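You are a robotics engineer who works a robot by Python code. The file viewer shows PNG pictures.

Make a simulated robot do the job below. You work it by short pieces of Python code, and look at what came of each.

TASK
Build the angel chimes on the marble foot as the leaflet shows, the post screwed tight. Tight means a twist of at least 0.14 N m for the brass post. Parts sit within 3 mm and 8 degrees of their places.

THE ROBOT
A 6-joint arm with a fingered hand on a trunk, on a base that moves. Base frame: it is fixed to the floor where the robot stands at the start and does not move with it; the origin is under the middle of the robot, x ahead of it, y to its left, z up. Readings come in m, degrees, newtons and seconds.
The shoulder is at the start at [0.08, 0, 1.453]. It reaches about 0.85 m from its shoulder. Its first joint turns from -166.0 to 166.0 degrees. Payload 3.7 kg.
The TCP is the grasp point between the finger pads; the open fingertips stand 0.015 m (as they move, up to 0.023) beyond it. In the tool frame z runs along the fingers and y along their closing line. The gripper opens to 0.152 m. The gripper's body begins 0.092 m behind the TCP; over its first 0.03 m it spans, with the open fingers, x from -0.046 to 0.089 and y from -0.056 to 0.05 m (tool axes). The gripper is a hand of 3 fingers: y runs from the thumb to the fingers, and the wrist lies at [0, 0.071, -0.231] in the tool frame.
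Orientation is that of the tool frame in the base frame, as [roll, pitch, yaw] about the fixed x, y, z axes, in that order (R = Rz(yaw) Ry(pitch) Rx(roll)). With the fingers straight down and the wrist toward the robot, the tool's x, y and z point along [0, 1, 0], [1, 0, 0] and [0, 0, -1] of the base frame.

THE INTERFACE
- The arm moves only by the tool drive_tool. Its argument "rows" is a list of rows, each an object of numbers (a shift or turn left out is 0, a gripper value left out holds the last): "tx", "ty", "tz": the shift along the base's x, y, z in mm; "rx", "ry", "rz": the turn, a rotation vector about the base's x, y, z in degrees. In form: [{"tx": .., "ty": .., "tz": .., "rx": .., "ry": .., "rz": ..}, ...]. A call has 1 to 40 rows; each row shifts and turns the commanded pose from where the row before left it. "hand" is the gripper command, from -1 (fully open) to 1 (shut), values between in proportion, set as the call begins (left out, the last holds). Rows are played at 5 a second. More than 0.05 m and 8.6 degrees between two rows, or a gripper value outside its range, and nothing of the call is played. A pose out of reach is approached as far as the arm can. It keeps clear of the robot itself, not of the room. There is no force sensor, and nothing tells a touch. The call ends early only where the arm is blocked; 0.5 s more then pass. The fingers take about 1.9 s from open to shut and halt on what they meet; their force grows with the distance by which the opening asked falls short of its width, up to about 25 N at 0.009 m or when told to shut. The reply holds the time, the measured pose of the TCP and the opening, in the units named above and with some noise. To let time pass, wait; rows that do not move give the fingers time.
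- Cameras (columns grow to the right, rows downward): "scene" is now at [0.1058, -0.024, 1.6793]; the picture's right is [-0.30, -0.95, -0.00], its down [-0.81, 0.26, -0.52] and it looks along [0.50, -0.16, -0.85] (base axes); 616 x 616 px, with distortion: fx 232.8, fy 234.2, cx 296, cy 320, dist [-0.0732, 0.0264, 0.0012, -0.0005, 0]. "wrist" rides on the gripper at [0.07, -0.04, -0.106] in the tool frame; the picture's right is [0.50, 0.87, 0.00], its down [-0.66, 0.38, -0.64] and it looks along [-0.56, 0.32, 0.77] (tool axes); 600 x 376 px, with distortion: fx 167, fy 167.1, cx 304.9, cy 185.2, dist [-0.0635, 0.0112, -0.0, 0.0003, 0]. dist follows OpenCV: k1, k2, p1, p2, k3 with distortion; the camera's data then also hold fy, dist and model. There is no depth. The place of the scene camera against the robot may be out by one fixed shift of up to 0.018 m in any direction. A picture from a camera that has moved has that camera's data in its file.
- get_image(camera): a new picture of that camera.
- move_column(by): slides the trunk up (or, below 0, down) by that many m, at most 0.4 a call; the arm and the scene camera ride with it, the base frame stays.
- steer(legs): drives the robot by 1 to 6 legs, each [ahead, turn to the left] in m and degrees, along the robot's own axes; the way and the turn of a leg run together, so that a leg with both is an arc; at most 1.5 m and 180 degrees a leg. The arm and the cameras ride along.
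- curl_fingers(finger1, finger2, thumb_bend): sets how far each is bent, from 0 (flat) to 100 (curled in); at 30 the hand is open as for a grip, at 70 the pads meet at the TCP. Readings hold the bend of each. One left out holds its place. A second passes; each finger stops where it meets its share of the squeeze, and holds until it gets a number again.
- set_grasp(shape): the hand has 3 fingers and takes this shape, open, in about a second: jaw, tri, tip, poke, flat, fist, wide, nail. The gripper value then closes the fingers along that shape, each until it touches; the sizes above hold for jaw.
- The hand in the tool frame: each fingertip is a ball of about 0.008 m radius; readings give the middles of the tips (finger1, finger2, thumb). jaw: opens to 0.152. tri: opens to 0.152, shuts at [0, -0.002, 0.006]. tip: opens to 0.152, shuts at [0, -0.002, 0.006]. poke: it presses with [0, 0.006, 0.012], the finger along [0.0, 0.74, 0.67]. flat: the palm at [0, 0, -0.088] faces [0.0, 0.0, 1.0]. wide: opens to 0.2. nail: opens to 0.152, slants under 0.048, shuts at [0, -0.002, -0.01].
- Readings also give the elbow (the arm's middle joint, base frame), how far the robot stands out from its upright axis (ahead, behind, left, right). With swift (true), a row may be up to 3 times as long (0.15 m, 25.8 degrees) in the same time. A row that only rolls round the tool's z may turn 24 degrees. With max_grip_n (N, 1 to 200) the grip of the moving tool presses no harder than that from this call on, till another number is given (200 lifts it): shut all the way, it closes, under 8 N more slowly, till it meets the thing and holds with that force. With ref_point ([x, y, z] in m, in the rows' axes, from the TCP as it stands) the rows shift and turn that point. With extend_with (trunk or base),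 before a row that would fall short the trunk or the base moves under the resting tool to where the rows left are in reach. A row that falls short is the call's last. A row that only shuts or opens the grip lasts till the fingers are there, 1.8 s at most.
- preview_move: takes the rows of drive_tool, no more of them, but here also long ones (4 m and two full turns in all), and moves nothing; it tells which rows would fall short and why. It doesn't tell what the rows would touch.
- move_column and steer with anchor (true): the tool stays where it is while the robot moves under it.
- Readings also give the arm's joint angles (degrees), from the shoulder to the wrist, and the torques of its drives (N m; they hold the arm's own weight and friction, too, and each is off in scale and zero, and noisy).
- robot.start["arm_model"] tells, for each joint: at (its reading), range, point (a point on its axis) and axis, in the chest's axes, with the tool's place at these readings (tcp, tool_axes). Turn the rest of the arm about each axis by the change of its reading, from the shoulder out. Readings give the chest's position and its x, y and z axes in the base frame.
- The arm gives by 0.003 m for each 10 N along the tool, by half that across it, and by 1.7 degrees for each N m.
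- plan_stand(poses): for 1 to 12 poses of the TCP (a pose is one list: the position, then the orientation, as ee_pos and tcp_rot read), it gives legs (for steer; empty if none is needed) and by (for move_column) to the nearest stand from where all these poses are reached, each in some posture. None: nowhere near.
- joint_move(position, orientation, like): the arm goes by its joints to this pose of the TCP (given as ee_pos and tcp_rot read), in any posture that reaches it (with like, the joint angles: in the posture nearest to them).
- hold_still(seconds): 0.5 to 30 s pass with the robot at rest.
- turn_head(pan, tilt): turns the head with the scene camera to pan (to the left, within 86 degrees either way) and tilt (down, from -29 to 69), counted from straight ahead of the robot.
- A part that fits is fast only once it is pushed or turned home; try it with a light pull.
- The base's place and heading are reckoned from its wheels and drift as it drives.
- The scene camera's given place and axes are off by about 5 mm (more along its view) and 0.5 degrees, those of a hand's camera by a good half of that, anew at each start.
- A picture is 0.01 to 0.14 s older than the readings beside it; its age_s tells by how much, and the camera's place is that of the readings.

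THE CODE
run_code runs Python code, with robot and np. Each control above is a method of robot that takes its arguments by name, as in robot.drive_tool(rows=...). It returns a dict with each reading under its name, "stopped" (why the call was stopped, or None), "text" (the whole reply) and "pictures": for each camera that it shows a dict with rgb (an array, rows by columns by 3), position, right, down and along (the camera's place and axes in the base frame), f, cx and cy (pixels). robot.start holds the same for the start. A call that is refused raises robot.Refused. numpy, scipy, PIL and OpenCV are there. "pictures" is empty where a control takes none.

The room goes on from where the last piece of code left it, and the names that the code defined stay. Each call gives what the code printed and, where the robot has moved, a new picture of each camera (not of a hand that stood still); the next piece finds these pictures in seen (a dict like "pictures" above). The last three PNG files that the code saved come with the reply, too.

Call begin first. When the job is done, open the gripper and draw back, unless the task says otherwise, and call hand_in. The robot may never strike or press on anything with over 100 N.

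Request:
begin()

```text
The code runs in /workdir/runs/start0.
clock: 0.0
ee_pos: [0.2178, -0.4501, 0.9871]
tcp_rot: [179.9, 0.0, 90.0]
gripper_width: 0.1517
shape: jaw
bend: [30.0, 30.0, 30.0]
fingertips: [[0.0737, 0.0421, 0.0059], [-0.0736, 0.042, 0.0069], [0.0005, -0.0843, 0.006]]
joint angles: [65.1, 36.8, 0.0, 64.8, -39.9, -114.8, -78.1]
joint torques: [0.11, 21.06, 0.45, 5.04, -0.6, -0.12, 0.01]
elbow: [0.1782, -0.2102, 1.1991]
trunk travel left (down, up): [-0.813, 0.027]
robot x, y, heading: [-0.0028, -0.0027, -0.1]
stands out: [0.345, 0.268, 0.304, 0.535]
chest position: [0.0007, 0.0001, 1.4524]
chest axes: [[1.0, 0.0, 0.0], [0.0, 1.0, 0.0002], [0.0, -0.0002, 1.0]]
head pan, tilt: [-17.4, 58.7]
at 0 s; pictures: scene, wrist
```

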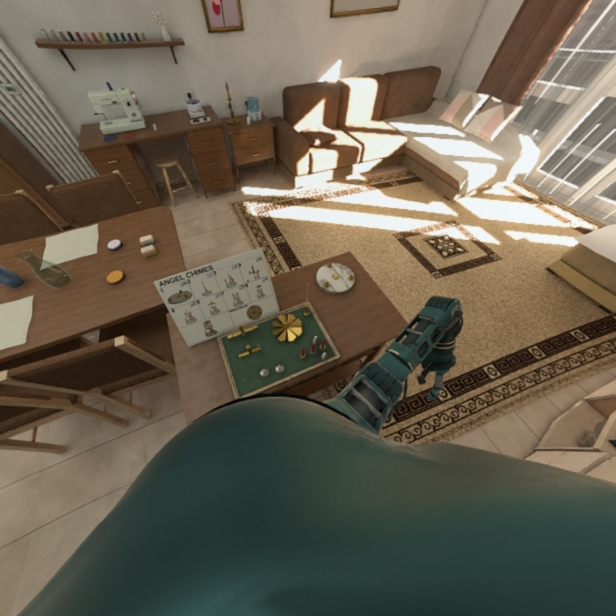

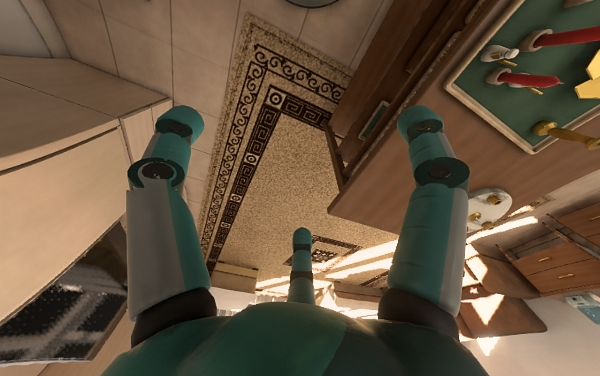

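```python
from PIL import Image
import cv2
s=robot.start
for k,v in s.items():
    if k not in('pictures','text'): print(k,v)
for k,p in s['pictures'].items():
    print(k,{a:b for a,b in p.items() if a!='rgb'})
im=s['pictures']['scene']['rgb']
Image.fromarray(im[230:420,140:380]).resize((1200,950),Image.LANCZOS).save('a.png')
```

```text
stopped None
clock 0.0
ee_pos [0.2178, -0.4501, 0.9871]
tcp_rot [179.9, 0.0, 90.0]
gripper_width 0.1517
shape jaw
bend [30.0, 30.0, 30.0]
fingertips [[0.0737, 0.0421, 0.0059], [-0.0736, 0.042, 0.0069], [0.0005, -0.0843, 0.006]]
joint angles [65.1, 36.8, 0.0, 64.8, -39.9, -114.8, -78.1]
joint torques [0.11, 21.06, 0.45, 5.04, -0.6, -0.12, 0.01]
elbow [0.1782, -0.2102, 1.1991]
trunk travel left (down, up) [-0.813, 0.027]
robot x, y, heading [-0.0028, -0.0027, -0.1]
stands out [0.345, 0.268, 0.304, 0.535]
chest position [0.0007, 0.0001, 1.4524]
chest axes [[1.0, 0.0, 0.0], [0.0, 1.0, 0.0002], [0.0, -0.0002, 1.0]]
head pan, tilt [-17.4, 58.7]
arm_model {'at': [65.1, 36.76, 0.0, 64.81, -39.95, -114.76, -78.12], 'range': [[-164.0, 164.0], [-66.0, 124.0], [0.0, 0.0], [2.0, 147.0], [-164.0, 164.0], [-115.0, 55.0], [-172.0, 172.0]], 'point': [[0.08, 0.0002, 0.0983], [0.08, 0.0002, 0.0001], [0.1058, -0.0554, -0.082], [0.1778, -0.2106, -0.2523], [0.2153, -0.2914, -0.2699], [0.2887, -0.4495, -0.2341], [0.2437, -0.4495, -0.2878]], 'axis': [[0.0, -0.0002, -1.0], [-0.907, -0.421, 0.0001], [0.0, 0.0, 0.0], [-0.907, -0.421, 0.0001], [0.4125, -0.8886, 0.2008], [-0.7496, -0.2058, 0.629], [-0.6428, -0.0001, -0.766]], 'slides': [False, False, False, False, False, False, False], 'tcp': [0.218, -0.4495, -0.4647], 'tool_axes': [[0.0, 1.0, -0.0001], [1.0, 0.0, 0.0], [0.0, -0.0001, -1.0]]}
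scene {'position': array([ 0.1058, -0.024 ,  1.6793]), 'right': array([-2.995e-01, -9.541e-01, -1.000e-04]), 'down': array([-0.8148,  0.2558, -0.5202]), 'along': array([ 0.4964, -0.1557, -0.854 ]), 'f': 232.8, 'cx': 296.0, 'cy': 320.0, 'fy': 234.2, 'dist': array([-0.0732,  0.0264,  0.0012, -0.0005,  0.    ]), 'model': 'radial', 'age_s': 0.05}
wrist {'position': array([ 0.1753, -0.3788,  1.095 ]), 'right': array([8.663e-01, 4.994e-01, 4.000e-04]), 'down': array([ 0.3818, -0.6629,  0.644 ]), 'along': array([ 0.3218, -0.5578, -0.765 ]), 'f': 167.0, 'cx': 304.9, 'cy': 185.2, 'fy': 167.1, 'dist': array([-0.0635,  0.0112, -0.    ,  0.0003,  0.    ]), 'model': 'radial', 'age_s': 0.026}
at 0 s; pictures: a.png
```

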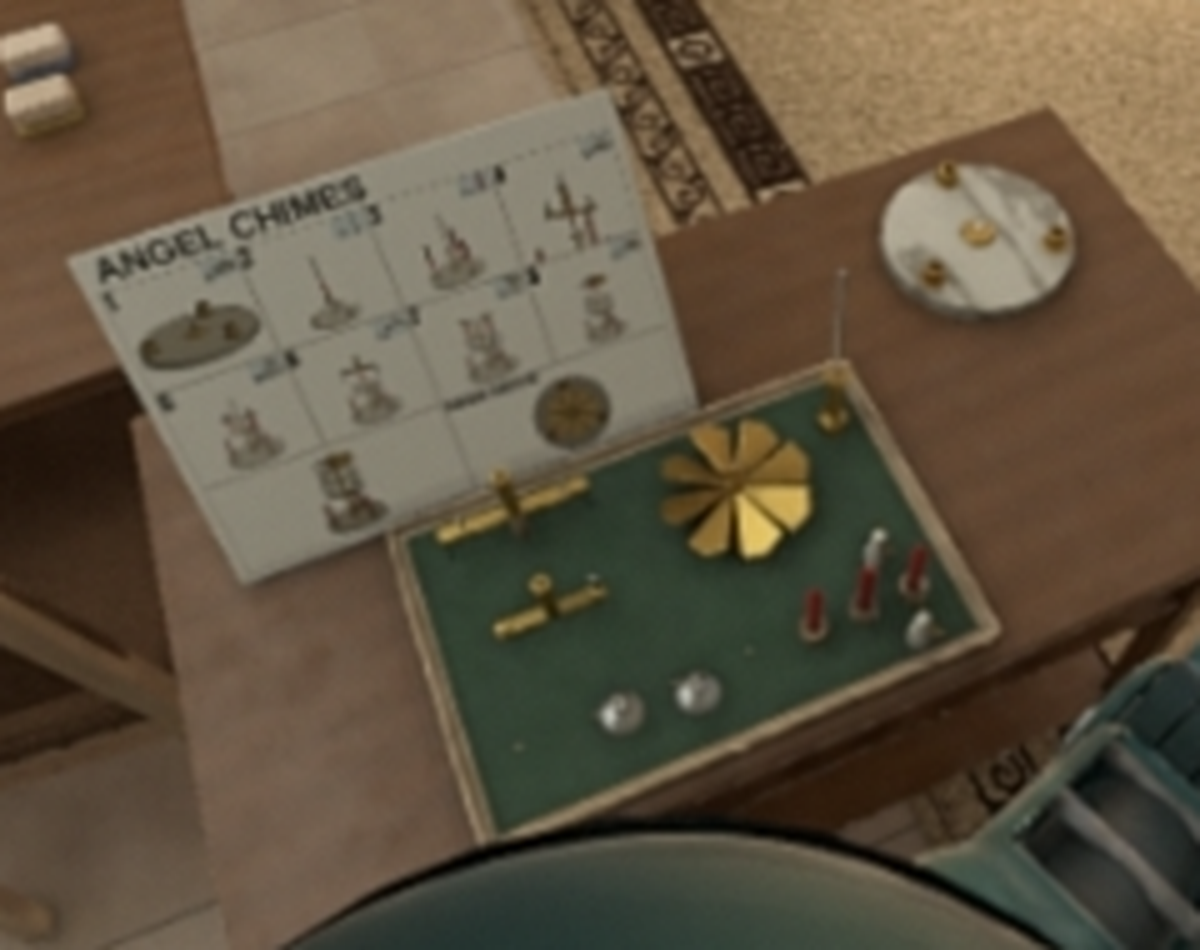

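```python
from scipy.spatial.transform import Rotation as Rot
np.set_printoptions(precision=4,suppress=True,linewidth=160)
def KD(p):
    return np.array([[p['f'],0,p['cx']],[0,p.get('fy',p['f']),p['cy']],[0,0,1.]]),np.array(p.get('dist',np.zeros(5)),float)
def Rc(p):
    M=np.array([p['right'],p['down'],p['along']]).T
    u,_,vt=np.linalg.svd(M); return u@vt
def ray(p,uv):
    K,D=KD(p)
    x=cv2.undistortPointsIter(np.array([[uv]],float),K,D,None,None,(3,100,1e-9))[0,0]
    d=Rc(p)@np.array([x[0],x[1],1]); return np.array(p['position']),d/np.linalg.norm(d)
def proj(p,X):
    K,D=KD(p); X=np.atleast_2d(np.array(X,float))
    Y=(X-p['position'])@Rc(p)
    return cv2.projectPoints(Y,np.zeros(3),np.zeros(3),K,D)[0][:,0].squeeze()
def onz(p,uv,z):
    o,d=ray(p,uv); return o+d*(z-o[2])/d[2]
def tri(obs):
    A=np.zeros((3,3));b=np.zeros(3)
    for p,uv in obs:
        o,d=ray(p,uv);M=np.eye(3)-np.outer(d,d);A+=M;b+=M@o
    X=np.linalg.solve(A,b)
    return X,[np.round(proj(p,X)-np.array(uv),1) for p,uv in obs]
def crop(p,box,scale,name,grid=True,step=None,gain=1.0):
    x0,y0,x1,y1=[int(v) for v in box]
    im=p['rgb'] if isinstance(p,dict) else p
    x0=max(0,x0);y0=max(0,y0);x1=min(im.shape[1],x1);y1=min(im.shape[0],y1)
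    c=im[y0:y1,x0:x1]
    if gain!=1: c=np.clip(255*(c/255.)**(1/gain),0,255).astype(np.uint8)
    c=cv2.resize(c,None,fx=scale,fy=scale,interpolation=cv2.INTER_CUBIC).copy()
    if grid:
        step=step or (10 if scale>=6 else 20 if scale>=3 else 50)
        for x in range((x0//step+1)*step,x1,step):
            X=int((x-x0+.5)*scale); cv2.line(c,(X,0),(X,8),(255,255,0),1); cv2.putText(c,str(x),(X-12,20),0,.38,(255,255,0),1)
            for y in range((y0//step+1)*step,y1,step):
                Y=int((y-y0+.5)*scale); cv2.circle(c,(X,Y),1,(0,255,255),-1)
        for y in range((y0//step+1)*step,y1,step):
            Y=int((y-y0+.5)*scale); cv2.line(c,(0,Y),(8,Y),(255,255,0),1); cv2.putText(c,str(y),(10,Y+4),0,.38,(255,255,0),1)
    if name: Image.fromarray(c).save(name)
    return c
S0=s['pictures']['scene'];W0=s['pictures']['wrist']
crop(W0,(420,0,600,260),5,'a.png')
print(tri([(S0,(340,357)),(W0,(447,87))]))
print(tri([(S0,(306.5,313)),(W0,(541,129))]))
print(tri([(S0,(408,325)),(W0,(328,213))]))
```

```text
(array([ 0.3961, -0.3014,  0.7997]), [array([-0.1,  0.3]), array([0.2, 0.9])])
(array([ 0.6408, -0.2404,  0.7911]), [array([-0.3,  0.5]), array([-0.2,  1.4])])
(array([ 0.4806, -0.7311,  0.699 ]), [array([ 1.6, -0.1]), array([ 1.5, -1.3])])
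at 0 s; pictures: a.png
```

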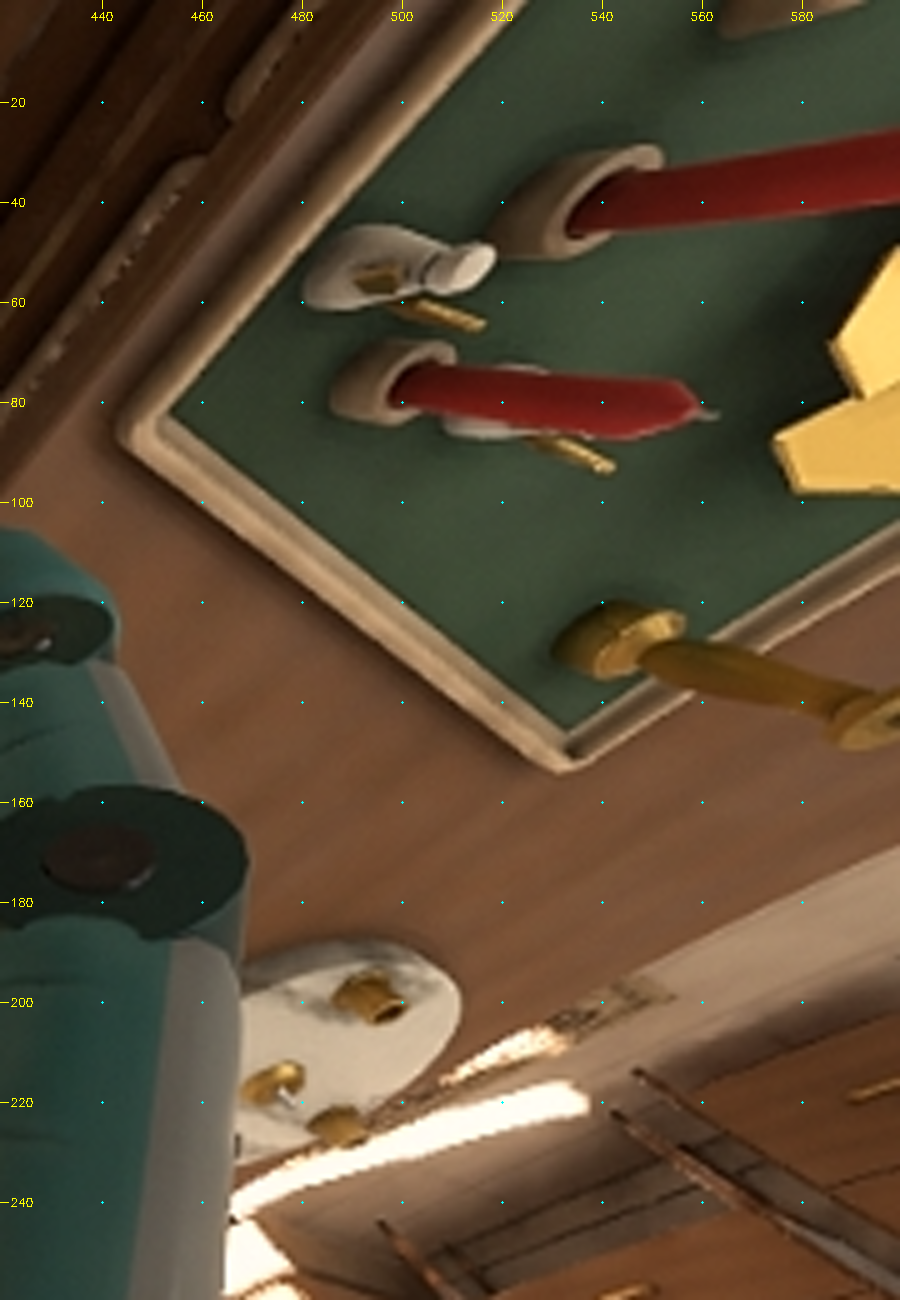

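```python
def c2(u,v): return (140+u/5,230+v/5)
for n,uv in dict(trayBL=(390,535),trayBR=(848,360),trayFR=(1000,635),trayFL=(485,840),foot=(977,240),footL=(882,240),footR=(1077,240),post=(832,418),fan=(737,490),arm1=(515,515),arm2=(550,612),bell1=(620,713),bell2=(698,693),c1=(813,628),c2=(863,605),c3=(913,582),a1=(920,630),a2=(875,550),leafBL=(245,585),leafBR=(697,410),tabBR=(1047,108),tabBL=(135,420),tabFL=(225,940)).items():
    print(n,onz(S0,c2(*uv),0.785))
for z in (0.9,0.95,1.0,1.05):
    print(z,onz(S0,c2(70,258),z),onz(S0,c2(612,92),z))
```

```text
trayBL [0.6452 0.1616 0.785 ]
trayBR [ 0.7008 -0.278   0.785 ]
trayFR [ 0.4021 -0.3069  0.785 ]
trayFL [0.3655 0.1279 0.785 ]
foot [ 0.8026 -0.4524  0.785 ]
footL [ 0.8311 -0.36    0.785 ]
footR [ 0.7727 -0.5504  0.785 ]
post [ 0.6439 -0.2427  0.785 ]
fan [ 0.5978 -0.1386  0.785 ]
arm1 [0.6319 0.0535 0.785 ]
arm2 [0.5332 0.0426 0.785 ]
bell1 [0.4317 0.007  0.785 ]
bell2 [ 0.4292 -0.0566  0.785 ]
c1 [ 0.4545 -0.1619  0.785 ]
c2 [ 0.4614 -0.208   0.785 ]
c3 [ 0.4684 -0.2553  0.785 ]
a1 [ 0.4263 -0.2455  0.785 ]
a2 [ 0.5062 -0.2348  0.785 ]
leafBL [0.6347 0.288  0.785 ]
leafBR [ 0.6893 -0.1271  0.785 ]
tabBR [ 0.9583 -0.6019  0.785 ]
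tabBL [0.8374 0.3772 0.785 ]
tabFL [0.3496 0.3249 0.785 ]
0.9 [0.9413 0.3812 0.9   ] [ 0.9951 -0.1316  0.9   ]
0.95 [0.8877 0.3552 0.95  ] [ 0.9381 -0.1247  0.95  ]
1.0 [0.8341 0.3292 1.    ] [ 0.881  -0.1178  1.    ]
1.05 [0.7805 0.3032 1.05  ] [ 0.8239 -0.1109  1.05  ]
at 0 s; pictures: none, as the robot has not moved
```

```python
from scipy.optimize import least_squares
import time
AM=s['arm_model']; JI=[0,1,3,4,5,6]
q_at=np.array(AM['at']); PT=np.array(AM['point']); AX=np.array(AM['axis']); RG=np.array(AM['range'])
T0=np.array(AM['tcp']); R0=np.array(AM['tool_axes']).T
def rod(a,t):
    a=a/np.linalg.norm(a);K=np.array([[0,-a[2],a[1]],[a[2],0,-a[0]],[-a[1],a[0],0]])
    return np.eye(3)+np.sin(t)*K+(1-np.cos(t))*K@K
def fk(q):
    R=np.eye(3);t=np.zeros(3);pts=[];axs=[]
    for i in JI:
        pts.append(R@PT[i]+t); axs.append(R@AX[i]/np.linalg.norm(AX[i]))
        Ri=rod(AX[i],np.radians(q[i]-q_at[i])); ti=PT[i]-Ri@PT[i]
        t=R@ti+t;R=R@Ri
    return R@T0+t,R@R0,np.array(pts),np.array(axs)
def rpy2R(r): return Rot.from_euler('xyz',r,degrees=True).as_matrix()
def R2rpy(R): return Rot.from_matrix(R).as_euler('xyz',degrees=True)
def rv(R): return Rot.from_matrix(R).as_rotvec()
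def ik1(p,R,q0,iters=60):
    q=np.array(q0,float)
    for it in range(iters):
        P,Q,pts,axs=fk(q)
        e=np.r_[p-P,0.25*rv(R@Q.T)]
        if np.linalg.norm(e)<2e-5: break
        J=np.vstack([np.cross(axs,P-pts).T,0.25*axs.T])
        dq=np.degrees(np.linalg.solve(J.T@J+1e-5*np.eye(6),J.T@e))
        m=np.abs(dq).max()
        if m>20: dq*=20/m
        q[JI]+=dq
        q=np.clip(q,RG[:,0],RG[:,1])
    return q,np.linalg.norm(e)
def margin(q): return min(np.min(q[JI]-RG[JI,0]),np.min(RG[JI,1]-q[JI]))
def ikall(p,R,n=14,seed=0):
    rng=np.random.default_rng(seed);out=[]
    az=-np.degrees(np.arctan2(p[1],p[0]-0.08))
    for k in range(n):
        q0=np.array([az,20,0,70,rng.uniform(-160,160),rng.uniform(-110,50),rng.uniform(-170,170)])
        q,e=ik1(p,R,q0,40)
        if e<3e-4 and not any(np.abs(q-o).max()<3 for o in out): out.append(q)
    return out
print(fk(q_at))
print(fk(np.zeros(7)))
def Rdown(yaw): return rpy2R([180,0,yaw])
for yaw in range(-180,180,30):
    print(yaw,[np.round(q).astype(int).tolist() for q in ikall(np.array([0.55,0,-0.45]),Rdown(yaw))])
```

```text
(array([ 0.218 , -0.4495, -0.4647]), array([[ 0.    ,  1.    ,  0.    ],
       [ 1.    ,  0.    , -0.0001],
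       [-0.0001,  0.    , -1.    ]]), array([[ 0.08  ,  0.0002,  0.0983],
       [ 0.08  ,  0.0002,  0.0001],
       [ 0.1778, -0.2106, -0.2523],
       [ 0.2153, -0.2914, -0.2699],
       [ 0.2887, -0.4495, -0.2341],
       [ 0.2437, -0.4495, -0.2878]]), array([[ 0.    , -0.0002, -1.    ],
       [-0.907 , -0.421 ,  0.0001],
       [-0.907 , -0.421 ,  0.0001],
       [ 0.4125, -0.8886,  0.2008],
       [-0.7496, -0.2058,  0.629 ],
       [-0.6428, -0.0001, -0.766 ]]))
(array([ 0.174, -0.   , -0.825]), array([[ 0.0001,  0.766 ,  0.6428],
       [ 1.    ,  0.0001, -0.0003],
       [-0.0003,  0.6428, -0.766 ]]), array([[ 0.08  ,  0.0002,  0.0983],
       [ 0.08  ,  0.0002,  0.0001],
       [ 0.115 ,  0.0001, -0.3412],
       [ 0.0799,  0.0001, -0.4249],
       [ 0.08  ,  0.    , -0.6029],
       [ 0.08  ,  0.    , -0.6729]]), array([[ 0.    , -0.0002, -1.    ],
       [-0.    , -1.    ,  0.0002],
       [-0.    , -1.    ,  0.0002],
       [ 0.    , -0.0002, -1.    ],
       [-0.0001, -1.    ,  0.0002],
       [-0.    , -0.0003, -1.    ]]))
-180 [[-9, 33, 0, 75, -42, -109, -95]]
-150 [[-8, 27, 0, 86, -37, -94, -121]]
-120 [[-5, 22, 0, 94, -22, -82, -149]]
-90 []
-60 [[5, 22, 0, 94, 22, -82, 149]]
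-30 [[8, 27, 0, 86, 37, -94, 121]]
0 [[9, 33, 0, 75, 42, -109, 95]]
30 []
60 []
90 []
120 []
150 []
at 0 s; pictures: none, as the robot has not moved
```

```python
# analytic-ish IK : spherical wrist
Wt=R0.T@(PT[5]-T0); print('wrist in tool',Wt)
A6t=R0.T@AX[6]; print(A6t)
P0,Q0,pts0,axs0=fk(np.zeros(7))
L1v=pts0[2]-pts0[1]; L2v=pts0[4]-pts0[2]
L1=np.hypot(L1v[0],L1v[2]);L2=np.hypot(L2v[0],L2v[2]);a1=np.arctan2(L1v[0],-L1v[2]);a2=np.arctan2(L2v[0],-L2v[2])
print(L1,L2,np.degrees([a1,a2]))
def ika(p,R):
    w=p+R@Wt-np.array([0.08,0,0]); out=[]
    r=np.hypot(w[0],w[1]);d=np.hypot(r,w[2])
    c=(d*d-L1*L1-L2*L2)/(2*L1*L2)
    if abs(c)>1: return []
    for sgn in (1,):
        q0=-np.arctan2(w[1],w[0]); g=np.arccos(c)
        th=np.arctan2(r,-w[2])-np.arctan2(L2*np.sin(g),L1+L2*np.cos(g))
        q1=th-a1; q3=g+a1-a2
        Rf=rod(np.array([0,0,-1.]),q0)@rod(np.array([0,-1.,0]),q1+q3)
        M=Rf.T@R@Q0.T
        a,b,cc=Rot.from_matrix(M).as_euler('ZYZ')
        for (aa,bb,c3) in ((a,b,cc),(a+np.pi,-b,cc+np.pi)):
            q=np.degrees([q0,q1,0,q3,-aa,-bb,-c3]); q=(q+180)%360-180
            out.append(q)
    return out
def best(p,R):
    o=ika(np.array(p,float),R)
    if not o: return None,-99
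    m=[margin(q) for q in o]; i=int(np.argmax(m)); return o[i],m[i]
import warnings; warnings.filterwarnings('ignore')
print(best([0.55,0,-0.45],Rdown(-150)))
for z in (-0.65,-0.55,-0.45,-0.35,-0.25):
    print('z',z)
    for x in (0.4,0.5,0.6,0.65,0.7,0.75):
        print(x,''.join('#' if best([x,0,z],Rdown(y))[1]>2 else '.' for y in range(-180,180,5)))
```

```text
wrist in tool [-0.      0.0707 -0.2306]
[-0.     -0.6428  0.766 ]
0.3430848753599515 0.2640153423254874 [ 5.8651 -7.6301]
(array([  -8.0195,   26.6424,    0.    ,   86.3472,  -36.7267,  -94.4686, -121.1103]), np.float64(20.531365731032352))
z -0.65
0.4 #################...####################################################
0.5 #################...###################...............................##
0.6 ........................................................................
0.65 ........................................................................
0.7 ........................................................................
0.75 ........................................................................
z -0.55
0.4 #################...###################...............................##
0.5 #################...#######################.......................######
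0.6 ..###############...###############.....................................
0.65 ...........######...######..............................................
0.7 ........................................................................
0.75 ........................................................................
z -0.45
0.4 ....#############...#############.......................................
0.5 .################...################....................................
0.6 #################...########################.....................#######
0.65 ..###############...###############.....................................
0.7 ...........######...######..............................................
0.75 ........................................................................
z -0.35
0.4 ..............#.......#.................................................
0.5 .......#########.....#########..........................................
0.6 .###############.....###############....................................
0.65 ################.....###################.............................###
0.7 .....############...############........................................
0.75 ........................................................................
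z -0.25
0.4 ........................................................................
0.5 ........................................................................
0.6 .......#########.....#########..........................................
0.65 ..##############.....##############.....................................
0.7 ...#############.....#############......................................
0.75 .............####...####................................................
at 0 s; pictures: none, as the robot has not moved
```

```python
Rs=rpy2R(s['tcp_rot'])
RCT=Rs.T@Rc(W0); PCT=Rs.T@(W0['position']-np.array(s['ee_pos'])); print(RCT,PCT)
ST=dict(s)
def upd(r):
    for k,v in r.items():
        if k not in('pictures',): ST[k]=v
    if r.get('stopped'): print('STOPPED:',r['stopped'])
    return r
def cur(): return np.array(ST['ee_pos']),rpy2R(ST['tcp_rot'])
def chest(): return np.array(ST['chest position']),np.array(ST['chest axes']).T
def ikw(p,R,dz=0):
    c,A=chest(); c=c+np.array([0,0,dz]); return best(A.T@(np.array(p)-c),A.T@R)
def show():
    print('t',ST['clock'],'pos',ST['ee_pos'],'rot',ST['tcp_rot'],'w',ST['gripper_width'],'bend',ST['bend'],'q',ST['joint angles'],'chest',ST['chest position'])
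def campose(c,target,roll):
    a=np.array(target,float)-c;a/=np.linalg.norm(a)
    r=np.cross(a,[0,0,1.]);r/=np.linalg.norm(r);d=np.cross(a,r)
    C=np.array([r,d,a]).T@rod(np.array([0,0,1.]),np.radians(roll))
    R=C@RCT.T
    return np.array(c)-R@PCT,R
for roll in range(0,360,20):
    p,R=campose(np.array([0.47,0.05,1.08]),[0.73,0.09,0.92],roll)
    q,m=ikw(p,R); print(roll,p,R2rpy(R).round(),None if q is None else q.round(),round(m), p+R@Wt)
```

```text
[[ 0.4994 -0.6629 -0.5578]
 [ 0.8664  0.383   0.3205]
 [ 0.0011 -0.6433  0.7656]] [ 0.0713 -0.0423 -0.108 ]
0 [0.5881 0.067  1.0145] [-73. -59. -96.] [  5.  12.   0.  42. 134. -79. -31.] 30 [ 0.3773 -0.0271  0.9445]
20 [0.588  0.065  1.0138] [ -81.  -43. -100.] [ -7.  11.   0.  41. 162. -75. -37.] 2 [0.3623 0.033  0.9351]
40 [0.5875 0.0633 1.0126] [ -89.  -27. -106.] [ -19.   11.    0.   43. -169.  -73.  -45.] -5 [0.3584 0.0949 0.9443]
60 [0.5867 0.0621 1.011 ] [ -97.  -12. -114.] [ -28.   13.    0.   48. -142.  -74.  -54.] 22 [0.3662 0.1511 0.9709]
80 [0.5857 0.0616 1.0092] [-108.    2. -124.] [ -33.   16.    0.   54. -119.  -78.  -60.] 37 [0.3846 0.1948 1.0119]
100 [0.5846 0.0619 1.0075] [-121.   13. -136.] [ -34.   19.    0.   61. -101.  -83.  -65.] 32 [0.4116 0.2208 1.0621]
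120 [0.5835 0.0628 1.0059] [-136.   21. -151.] [-32.  23.   0.  67. -84. -90. -68.] 25 [0.4437 0.2259 1.1157]
140 [0.5825 0.0643 1.0048] [-154.   25. -169.] [-28.  27.   0.  72. -69. -98. -69.] 17 [0.4773 0.2095 1.1661]
160 [0.5819 0.0663 1.0042] [-173.   23.  173.] [ -22.   30.    0.   75.  -53. -106.  -67.] 9 [0.5081 0.1736 1.2072]
180 [0.5816 0.0684 1.0042] [170.  16. 157.] [ -15.   32.    0.   78.  -36. -113.  -61.] 2 [0.5325 0.1225 1.2341]
200 [0.5817 0.0704 1.0049] [157.   6. 144.] [  -8.   33.    0.   78.  -18. -117.  -53.] -2 [0.5475 0.0624 1.2435]
220 [0.5821 0.0721 1.0061] [146.  -7. 134.] [  -0.   32.    0.   77.    2. -118.  -44.] -3 [0.5514 0.0005 1.2343]
240 [0.5829 0.0732 1.0076] [136. -22. 126.] [   7.   31.    0.   74.   21. -116.  -35.] -1 [ 0.5437 -0.0557  1.2077]
260 [0.584  0.0737 1.0094] [128. -38. 120.] [  13.   28.    0.   69.   38. -111.  -29.] 4 [ 0.5252 -0.0994  1.1667]
280 [0.5851 0.0735 1.0112] [121. -54. 115.] [  17.   25.    0.   64.   55. -104.  -25.] 11 [ 0.4982 -0.1254  1.1164]
300 [0.5862 0.0725 1.0128] [111. -70. 113.] [ 19.  21.   0.  58.  71. -97. -24.] 18 [ 0.4661 -0.1305  1.0629]
320 [0.5871 0.071  1.0139] [ 68. -86. 145.] [ 18.  18.   0.  51.  89. -91. -24.] 24 [ 0.4326 -0.1141  1.0125]
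340 [0.5878 0.0691 1.0145] [-62. -75. -96.] [ 14.  15.   0.  46. 109. -84. -27.] 31 [ 0.4017 -0.0782  0.9714]
at 0 s; pictures: none, as the robot has not moved
```

```python
CMD=[None,None]
def rows_for(poses,p0,R0_,maxs=0.04,maxr=7.5):
    rows=[]
    for p,R in poses:
        p=np.array(p,float)
        dp=p-p0; dr=np.degrees(rv(R@R0_.T))
        n=max(1,int(np.ceil(max(np.linalg.norm(dp)/maxs,np.linalg.norm(dr)/maxr)-1e-9)))
        for k in range(n):
            rows.append(dict(tx=dp[0]*1000/n,ty=dp[1]*1000/n,tz=dp[2]*1000/n,rx=dr[0]/n,ry=dr[1]/n,rz=dr[2]/n))
        p0,R0_=p,R
    return rows
def drive(rows,**kw):
    r=None
    for i in range(0,len(rows),40):
        r=upd(robot.drive_tool(rows=[{k:float(v) for k,v in x.items()} for x in rows[i:i+40]],**kw))
        if r.get('stopped'): break
    return r
def go(poses,maxs=0.04,maxr=7.5,**kw):
    p0,R0_=cur()
    return drive(rows_for(poses,p0,R0_,maxs,maxr),**kw)
def fkw(q):
    c,A=chest();P,Q,pts,_=fk(q);return c+A@P,A@Q
def jpath(qs,n=12):
    out=[];q0=np.array(ST['joint angles'],float)
    for q in qs:
        q=np.array(q,float)
        m=max(2,int(np.abs(q-q0).max()/4))
        for k in range(1,m+1): out.append(fkw(q0+(q-q0)*k/m))
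        q0=q
    return out
p,R=campose(np.array([0.47,0.05,1.10]),[0.73,0.09,0.92],150)
q,m=ikw(p,R);print(q,m,p)
path=jpath([[65,45,0,75,-42,-108,-75],[q[0],42,0,76,-55,-104,-68],q])
print(np.array([a for a,b in path])[::2])
r=go(path); show(); print(r['text'])
```

```text
[ -24.9396   29.6304    0.       75.0582  -61.3548 -104.9673  -73.2438] 10.032706603687828 [0.578  0.0646 1.0184]
[[ 0.239  -0.5097  1.0484]
 [ 0.2927 -0.5483  1.1203]
 [ 0.3644 -0.5156  1.1205]
 [ 0.4312 -0.4736  1.1208]
 [ 0.4918 -0.4229  1.1213]
 [ 0.5452 -0.3645  1.1219]
 [ 0.5903 -0.2993  1.1226]
 [ 0.6263 -0.2285  1.1234]
 [ 0.6525 -0.1535  1.1243]
 [ 0.6684 -0.0755  1.1254]
 [ 0.6737  0.0041  1.1265]
 [ 0.6683  0.0838  1.1278]
 [ 0.6361  0.1047  1.0887]
 [ 0.5779  0.0647  1.0185]]
t 7.5 pos [0.5764, 0.0647, 1.0229] rot [-163.3, 21.3, -177.4] w 0.1517 bend [30.0, 30.0, 30.0] q [-25.2, 29.5, 0.0, 76.1, -61.8, -105.6, -74.1] chest [0.0005, 0.0004, 1.4524]
clock: 7.5
ee_pos: [0.5764, 0.0647, 1.0229]
tcp_rot: [-163.3, 21.3, -177.4]
gripper_width: 0.1517
shape: jaw
bend: [30.0, 30.0, 30.0]
fingertips: [[0.0737, 0.0421, 0.0059], [-0.0736, 0.042, 0.0069], [0.0005, -0.0843, 0.006]]
joint angles: [-25.2, 29.5, 0.0, 76.1, -61.8, -105.6, -74.1]
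joint torques: [0.01, 19.82, 0.31, 4.9, -0.96, 0.12, 0.07]
elbow: [0.2599, 0.0877, 1.1746]
joints allow a turn about the tool's z of: [20.0, -90.0]
trunk travel left (down, up): [-0.813, 0.027]
robot x, y, heading: [-0.0028, -0.0027, -0.1]
stands out: [0.662, 0.268, 0.304, 0.304]
chest position: [0.0005, 0.0004, 1.4524]
chest axes: [[1.0, 0.0, 0.0001], [0.0, 1.0, -0.0001], [-0.0001, 0.0001, 1.0]]
head pan, tilt: [-17.4, 58.7]
at 8 s; pictures: scene, wrist
```

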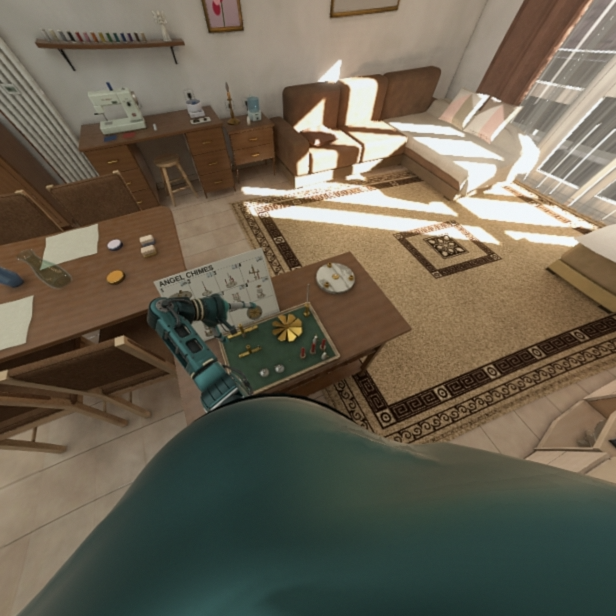

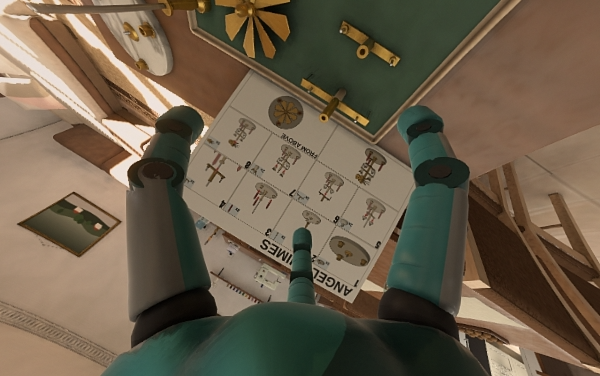

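```python
W1=seen['wrist'];S1=seen['scene']
crop(W1,(170,50,430,320),4,'a.png')
print(tri([(S0,c2(612,92)),(W1,(183,204))]))
print(tri([(S0,c2(70,258)),(W1,(352,303))]))
print(tri([(S0,c2(572,410)),(W1,(286,112))]))
print(tri([(S0,c2(540,583)),(W1,(363,51))]))
print(tri([(S0,c2(390,535)),(W1,(376,142))]))
```

```text
(array([ 0.8408, -0.0976,  1.0452]), [array([-4.1, -1.1]), array([-5., -7.])])
(array([0.7806, 0.301 , 1.0518]), [array([ 0.4, -0.5]), array([1.1, 0.1])])
(array([ 0.6871, -0.0177,  0.8375]), [array([0.1, 0.1]), array([-0.1,  0.3])])
(array([0.5326, 0.041 , 0.842 ]), [array([-0.,  0.]), array([-0., -0.])])
(array([0.6406, 0.1598, 0.797 ]), [array([-0.2, -0.5]), array([ 0.6, -1. ])])
at 8 s; pictures: a.png
```

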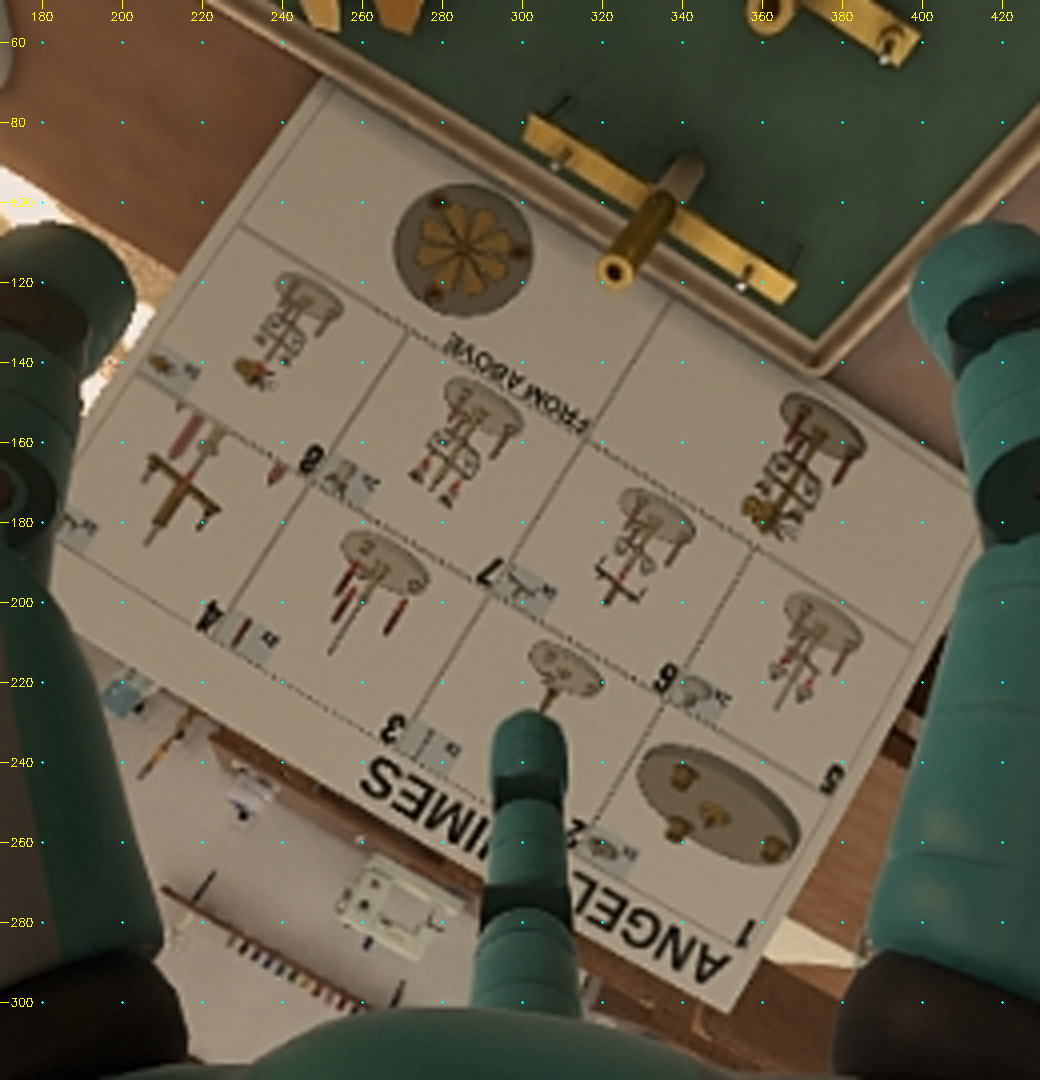

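```python
prs=[((70,258),(352,303)),((572,410),(285.5,112)),((200,336),(349,250.5)),((167,402),(377.5,244.5)),((291,360),(336,219)),((413,316),(292,192.5)),((533,277),(247.5,164.5)),((499,176),(222,203.5)),((375,215),(268,232)),((110,302),(356,283))]
X=[]
for a,b in prs:
    x,e=tri([(S0,c2(*a)),(W1,b)]);X.append(x);print(x,e)
X=np.array(X);LC=X.mean(0);u,sv,vt=np.linalg.svd(X-LC);LN=vt[2]*np.sign(vt[2][2]);print(LC,LN,(X-LC)@LN)
LW=np.cross([0,0,1],LN);LW/=np.linalg.norm(LW);LU=np.cross(LN,LW);print(LW,LU)
print((X-LC)@np.array([LW,LU]).T)
def rect(p,C,U,V,ur,vr,ppm):
    us=np.arange(ur[0],ur[1],1/ppm);vs=np.arange(vr[1],vr[0],-1/ppm)
    uu,vv=np.meshgrid(us,vs);X=C+uu[...,None]*U+vv[...,None]*V
    Y=(X.reshape(-1,3)-p['position'])@Rc(p);K,D=KD(p)
    x=Y[:,0]/Y[:,2];y=Y[:,1]/Y[:,2];r2=x*x+y*y;k=1+D[0]*r2+D[1]*r2*r2
    xd=x*k+2*D[2]*x*y+D[3]*(r2+2*x*x);yd=y*k+D[2]*(r2+2*y*y)+2*D[3]*x*y
    mu=K[0,0]*xd+K[0,2];mv=K[1,1]*yd+K[1,2];mu[Y[:,2]<=0]=-10
    return cv2.remap(p['rgb'],mu.reshape(uu.shape).astype(np.float32),mv.reshape(uu.shape).astype(np.float32),cv2.INTER_CUBIC)
Image.fromarray(rect(W1,LC,LW,LU,(-0.22,0.28),(-0.22,0.14),2400)).save('a.png')
```

```text
[0.7806 0.301  1.0518] [array([ 0.4, -0.5]), array([1.1, 0.1])]
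[ 0.6848 -0.0177  0.841 ] [array([0.1, 0.1]), array([-0. ,  0.2])]
[0.7472 0.2394 0.9763] [array([ 0.4, -0.6]), array([1.4, 0.1])]
[0.7203 0.2802 0.9434] [array([ 0.3, -0.7]), array([ 1.5, -0.2])]
[0.7288 0.1813 0.9448] [array([ 0.6, -0.6]), array([1.7, 0.2])]
[0.7361 0.0822 0.9493] [array([ 0.6, -0.1]), array([0.9, 0.8])]
[ 0.7456 -0.0157  0.949 ] [array([0.2, 0.1]), array([0.2, 0.5])]
[ 0.7891 -0.0114  1.0222] [array([0.5, 0.1]), array([0.6, 0.9])]
[0.78   0.0868 1.0219] [array([ 0.4, -0.1]), array([0.7, 0.5])]
[0.7637 0.2874 1.0182] [array([ 0.6, -0.8]), array([2. , 0.1])]
[0.7476 0.1414 0.9718] [-0.8654 -0.0632  0.4972] [ 0.0011 -0.0006 -0.0036  0.0008  0.0004  0.0025  0.0004 -0.0012  0.0003 -0.0001]
[ 0.0729 -0.9973  0.    ] [0.4958 0.0362 0.8677]
[[-0.1568  0.0915]
 [ 0.1541 -0.1504]
 [-0.0978  0.0072]
 [-0.1405 -0.0331]
 [-0.0412 -0.0313]
 [ 0.0581 -0.0274]
 [ 0.1565 -0.0264]
 [ 0.1554  0.0588]
 [ 0.0567  0.0575]
 [-0.1444  0.0535]]
at 8 s; pictures: a.png
```

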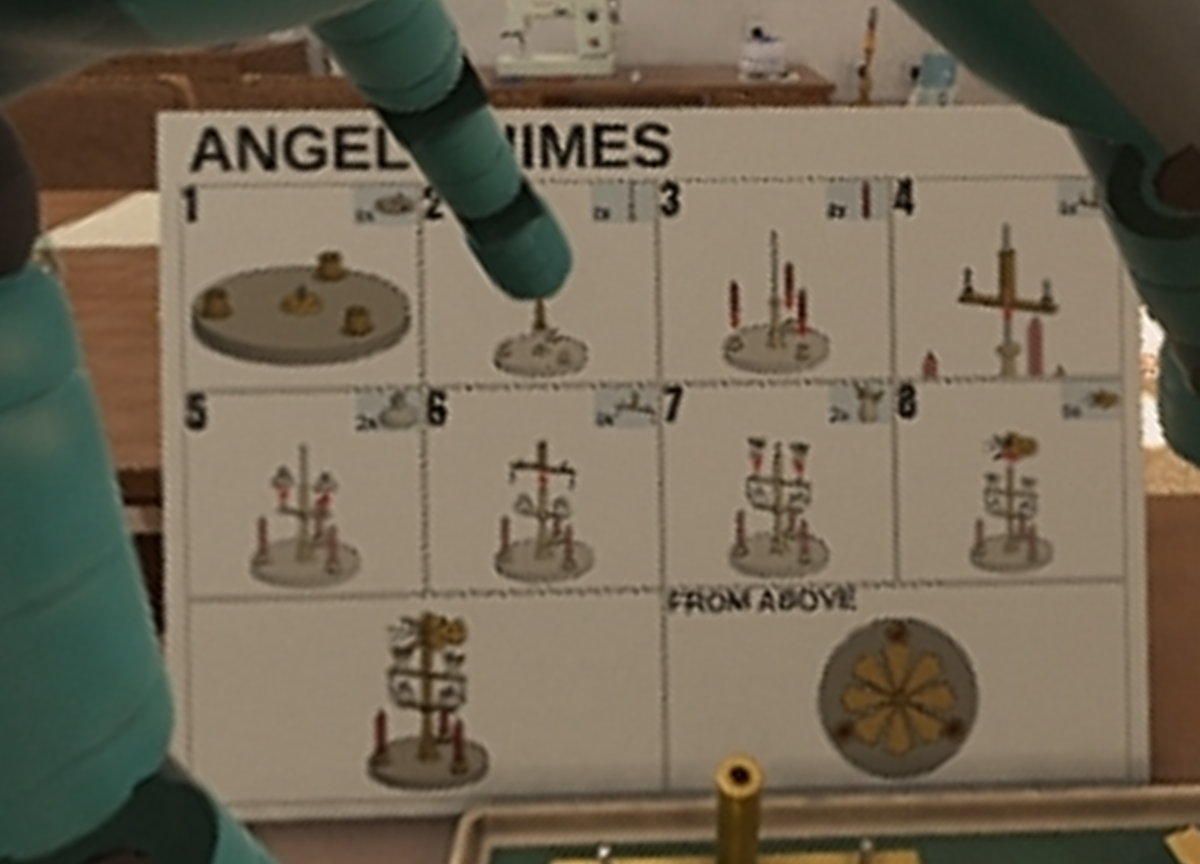

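```python
def hand_spheres(tips=None):
    tips=np.array(tips if tips is not None else ST['fingertips'])
    S=[]
    bases=np.array([[0.03,0.025,-0.09],[-0.03,0.025,-0.09],[0,-0.035,-0.09]])
    for t,b in zip(tips,bases):
        for a in np.linspace(0,1,7): S.append(np.r_[t*(1-a)+b*a,0.009+0.012*min(1,a*2)])
    for a in np.linspace(0,1,5): S.append(np.r_[np.array([0,0,-0.13])*(1-a)+Wt*a,0.055])
    S.append([0.07,-0.04,-0.12,0.03])
    return np.array(S)
def body(p,R,tips=None,dz=0):
    S=hand_spheres(tips);X=p+S[:,:3]@R.T;r=S[:,3]
    q,m=ikw(p,R,dz)
    if q is not None:
        c,A=chest();_,_,pts,_=fk(q);e=c+A@pts[2]+[0,0,dz];w=c+A@pts[4]+[0,0,dz]
        F=np.array([e*(1-a)+w*a for a in np.linspace(0,1,6)]);X=np.vstack([X,F]);r=np.r_[r,[0.06]*6]
    return X,r,q,m
def d_leaf(X):
    Y=(X-LC)@np.array([LW,LU,LN]).T
    lo=np.array([-0.16,-0.22,-0.01]);hi=np.array([0.265,0.095,0.0])
    return np.linalg.norm(np.maximum(0,np.maximum(lo-Y,Y-hi)),axis=1)
def d_cyl(X,x,y,r,zt):
    return np.hypot(np.maximum(0,np.hypot(X[:,0]-x,X[:,1]-y)-r),np.maximum(0,X[:,2]-zt))
OB=dict(post=(0.644,-0.243,0.015,1.06),fan=(0.58,-0.135,0.07,0.87),arm1=(0.61,0.05,0.07,0.89),arm2=(0.53,0.04,0.06,0.86),cand=(0.46,-0.21,0.07,0.9))
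def clear(p,R,tips=None,skip=(),dz=0):
    X,r,q,m=body(p,R,tips,dz)
    d={'leaf':(d_leaf(X)-r).min(),'tab':(X[:,2]-r).min()-0.79}
    for k,o in OB.items():
        if k not in skip: d[k]=(d_cyl(X,*o)-r).min()
    k=min(d,key=d.get);return d[k],k,q,m
def camof(p,R):
    C=R@RCT;return dict(position=p+R@PCT,right=C[:,0],down=C[:,1],along=C[:,2],f=167.,fy=167.1,cx=304.9,cy=185.2,dist=W0['dist'])
def visible(uv):
    u,v=uv
    return (10<u<590 and 8<v<98) or (212<u<390 and 8<v<222)
def LP(u,v): return LC+u*LW+v*LU
def planview(u,v,hu=0.05,hv=0.045,n=2500,seed=0):
    rng=np.random.default_rng(seed);bestv=(0,None);qc=np.array(ST['joint angles'])
    x0=None
    for it in range(n):
        if x0 is None or it<n//3: x=np.r_[rng.uniform(-.08,.08,2),rng.uniform(.12,.22),rng.uniform(-.1,.1,2),rng.uniform(60,300)]
        else: x=x0+rng.normal(size=6)*[.008,.008,.005,.01,.01,6]
        c=LP(u+x[0],v+x[1])+LN*x[2]
        p,R=campose(c,LP(u+x[3],v+x[4]),x[5])
        cam=camof(p,R);uv=proj(cam,[LP(u+a*hu,v+b*hv) for a,b in((-1,-1),(1,-1),(1,1),(-1,1))])
        if not all(visible(w) for w in uv): continue
        sc=min(np.linalg.norm(uv[1]-uv[0])/hu,np.linalg.norm(uv[2]-uv[1])/hv,np.linalg.norm(uv[3]-uv[2])/hu,np.linalg.norm(uv[0]-uv[3])/hv)/2
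        if sc<=bestv[0]: continue
        d,k,q,m=clear(p,R)
        if d<0.028 or m<5 or abs(q[6])>130: continue
        bestv=(sc,(p,R,q,d,k));x0=x
    return bestv
VW={}
for nm,(u,v) in dict(p2=(0.005,0.025),p4=(0.2,0.025),p5=(-0.09,-0.065),p6=(0.005,-0.065),p7=(0.105,-0.065),p8=(0.2,-0.065),fin=(-0.042,-0.15),top=(0.155,-0.15)).items():
    sc,o=planview(u,v,0.04,0.04,1200);VW[nm]=o
    print(nm,round(sc),o and (o[0],o[2].round(),round(o[3],3),o[4]))
```

```text
p2 1094 (array([0.7697, 0.0901, 1.0823]), array([  1.,  58.,   0.,  33.,  17., -81., -26.]), np.float64(0.033), 'leaf')
p4 1109 (array([ 0.785 , -0.0719,  1.0735]), array([  3.,  52.,   0.,  44., -30., -69., -49.]), np.float64(0.029), 'leaf')
p5 1069 (array([0.7031, 0.2122, 0.9971]), array([-32.,  48.,   0.,  26., -51., -72.,   4.]), np.float64(0.029), 'leaf')
p6 1063 (array([0.7069, 0.1168, 0.9911]), array([-21.,  32.,   0.,  55., -47., -69., -10.]), np.float64(0.028), 'leaf')
p7 1063 (array([0.7142, 0.017 , 0.9911]), array([ -9.,  27.,   0.,  63., -42., -63., -22.]), np.float64(0.028), 'leaf')
p8 1063 (array([ 0.7211, -0.0777,  0.9911]), array([  3.,  28.,   0.,  62., -37., -55., -33.]), np.float64(0.028), 'leaf')
fin 986 (array([0.6605, 0.1542, 0.9488]), array([-30.,  44.,   0.,  25., -54., -80.,  -3.]), np.float64(0.029), 'leaf')
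top 0 None
at 8 s; pictures: none, as the robot has not moved
```

```python
def interp(poses,p0=None,R0_=None,ds=0.01,dr=3):
    if p0 is None: p0,R0_=cur()
    out=[]
    for p,R in poses:
        p=np.array(p,float);w=rv(R@R0_.T);n=max(1,int(np.ceil(max(np.linalg.norm(p-p0)/ds,np.degrees(np.linalg.norm(w))/dr))))
        for k in range(1,n+1): out.append((p0+(p-p0)*k/n,Rot.from_rotvec(w*k/n).as_matrix()@R0_))
        p0,R0_=p,R
    return out
def check(poses,skip=(),tips=None,verbose=True):
    dm=(9,'');mm=99;jump=0;qp=np.array(ST['joint angles'])
    for p,R in interp(poses):
        d,k,q,m=clear(p,R,tips,skip)
        if d<dm[0]: dm=(d,k)
        mm=min(mm,m)
        if q is not None: jump=max(jump,np.abs(q-qp).max());qp=q
    if verbose: print('clear %.3f %s margin %.1f jump %.1f'%(dm[0],dm[1],mm,jump),'q_end',np.round(qp))
    return dm[0],mm,jump
def sgo(poses,minc=0.015,skip=(),**kw):
    d,m,j=check(poses,skip)
    if d<minc or m<0.5 or j>30: raise RuntimeError('path not safe')
    return go(poses,**kw)
def img(c='wrist'):
    r=robot.get_image(camera=c);upd(r);return r['pictures'][c]
LV={}
for nm in ('p5','p6','p7','p8','p4'):
    p,R=VW[nm][:2];pc,Rcur=cur()
    sgo([(pc+LN*0.02,Rcur),(p+LN*0.02,R),(p,R)])
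    robot.hold_still(seconds=0.5);LV[nm]=img();show()
cen=dict(p2=(0.005,0.025),p4=(0.2,0.025),p5=(-0.09,-0.065),p6=(0.005,-0.065),p7=(0.105,-0.065),p8=(0.2,-0.065),fin=(-0.042,-0.15),top=(0.155,-0.15))
def pan(nm,ppm=6000,h=0.055): 
    u,v=cen[nm];return rect(LV[nm],LC,LW,LU,(u-h,u+h),(v-h,v+h),ppm)[:int(2*h*ppm)-2,:int(2*h*ppm)-2]
Image.fromarray(np.hstack([pan('p5'),pan('p6')])).save('a.png')
Image.fromarray(np.hstack([pan('p7'),pan('p8')])).save('b.png')
Image.fromarray(np.hstack([pan('p4')])).save('c.png')
```

```text
clear 0.029 leaf margin 6.9 jump 8.0 q_end [-32.  48.   0.  26. -51. -72.   4.]
t 10.1 pos [0.7061, 0.2112, 0.9932] rot [141.5, 49.0, 134.0] w 0.1517 bend [30.0, 30.0, 30.0] q [-31.5, 52.1, 0.0, 16.1, -53.2, -68.2, 9.2] chest [-0.0001, -0.0003, 1.4523]
clear 0.028 leaf margin 30.9 jump 16.8 q_end [-21.  32.   0.  55. -47. -69. -10.]
t 12.2 pos [0.7035, 0.1175, 0.9908] rot [135.7, 48.5, 130.0] w 0.1517 bend [30.0, 30.0, 30.0] q [-21.1, 31.3, 0.0, 56.3, -46.4, -70.0, -11.3] chest [-0.0001, -0.0003, 1.4526]
clear 0.028 leaf margin 40.8 jump 4.6 q_end [ -9.  28.   0.  63. -42. -63. -22.]
t 14.6 pos [0.716, 0.0171, 0.9914] rot [134.7, 48.5, 129.3] w 0.1517 bend [30.0, 30.0, 30.0] q [-8.6, 27.6, 0.0, 62.8, -41.9, -62.9, -22.6] chest [-0.0001, -0.0007, 1.4526]
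clear 0.028 leaf margin 48.6 jump 4.1 q_end [  3.  28.   0.  62. -37. -55. -33.]
t 16.7 pos [0.7236, -0.0783, 0.9929] rot [135.3, 48.7, 129.4] w 0.1517 bend [30.0, 30.0, 30.0] q [3.1, 28.4, 0.0, 61.5, -37.2, -55.5, -32.5] chest [0.0, -0.0005, 1.4526]
clear 0.029 leaf margin 40.0 jump 4.5 q_end [  3.  52.   0.  43. -30. -69. -49.]
t 18.7 pos [0.783, -0.0708, 1.0722] rot [148.1, 38.4, 142.8] w 0.1517 bend [30.0, 30.0, 30.0] q [3.4, 51.0, 0.0, 44.4, -29.6, -69.0, -49.1] chest [0.0006, 0.0008, 1.4526]
at 19 s; pictures: scene, wrist, a.png, b.png, c.png
```

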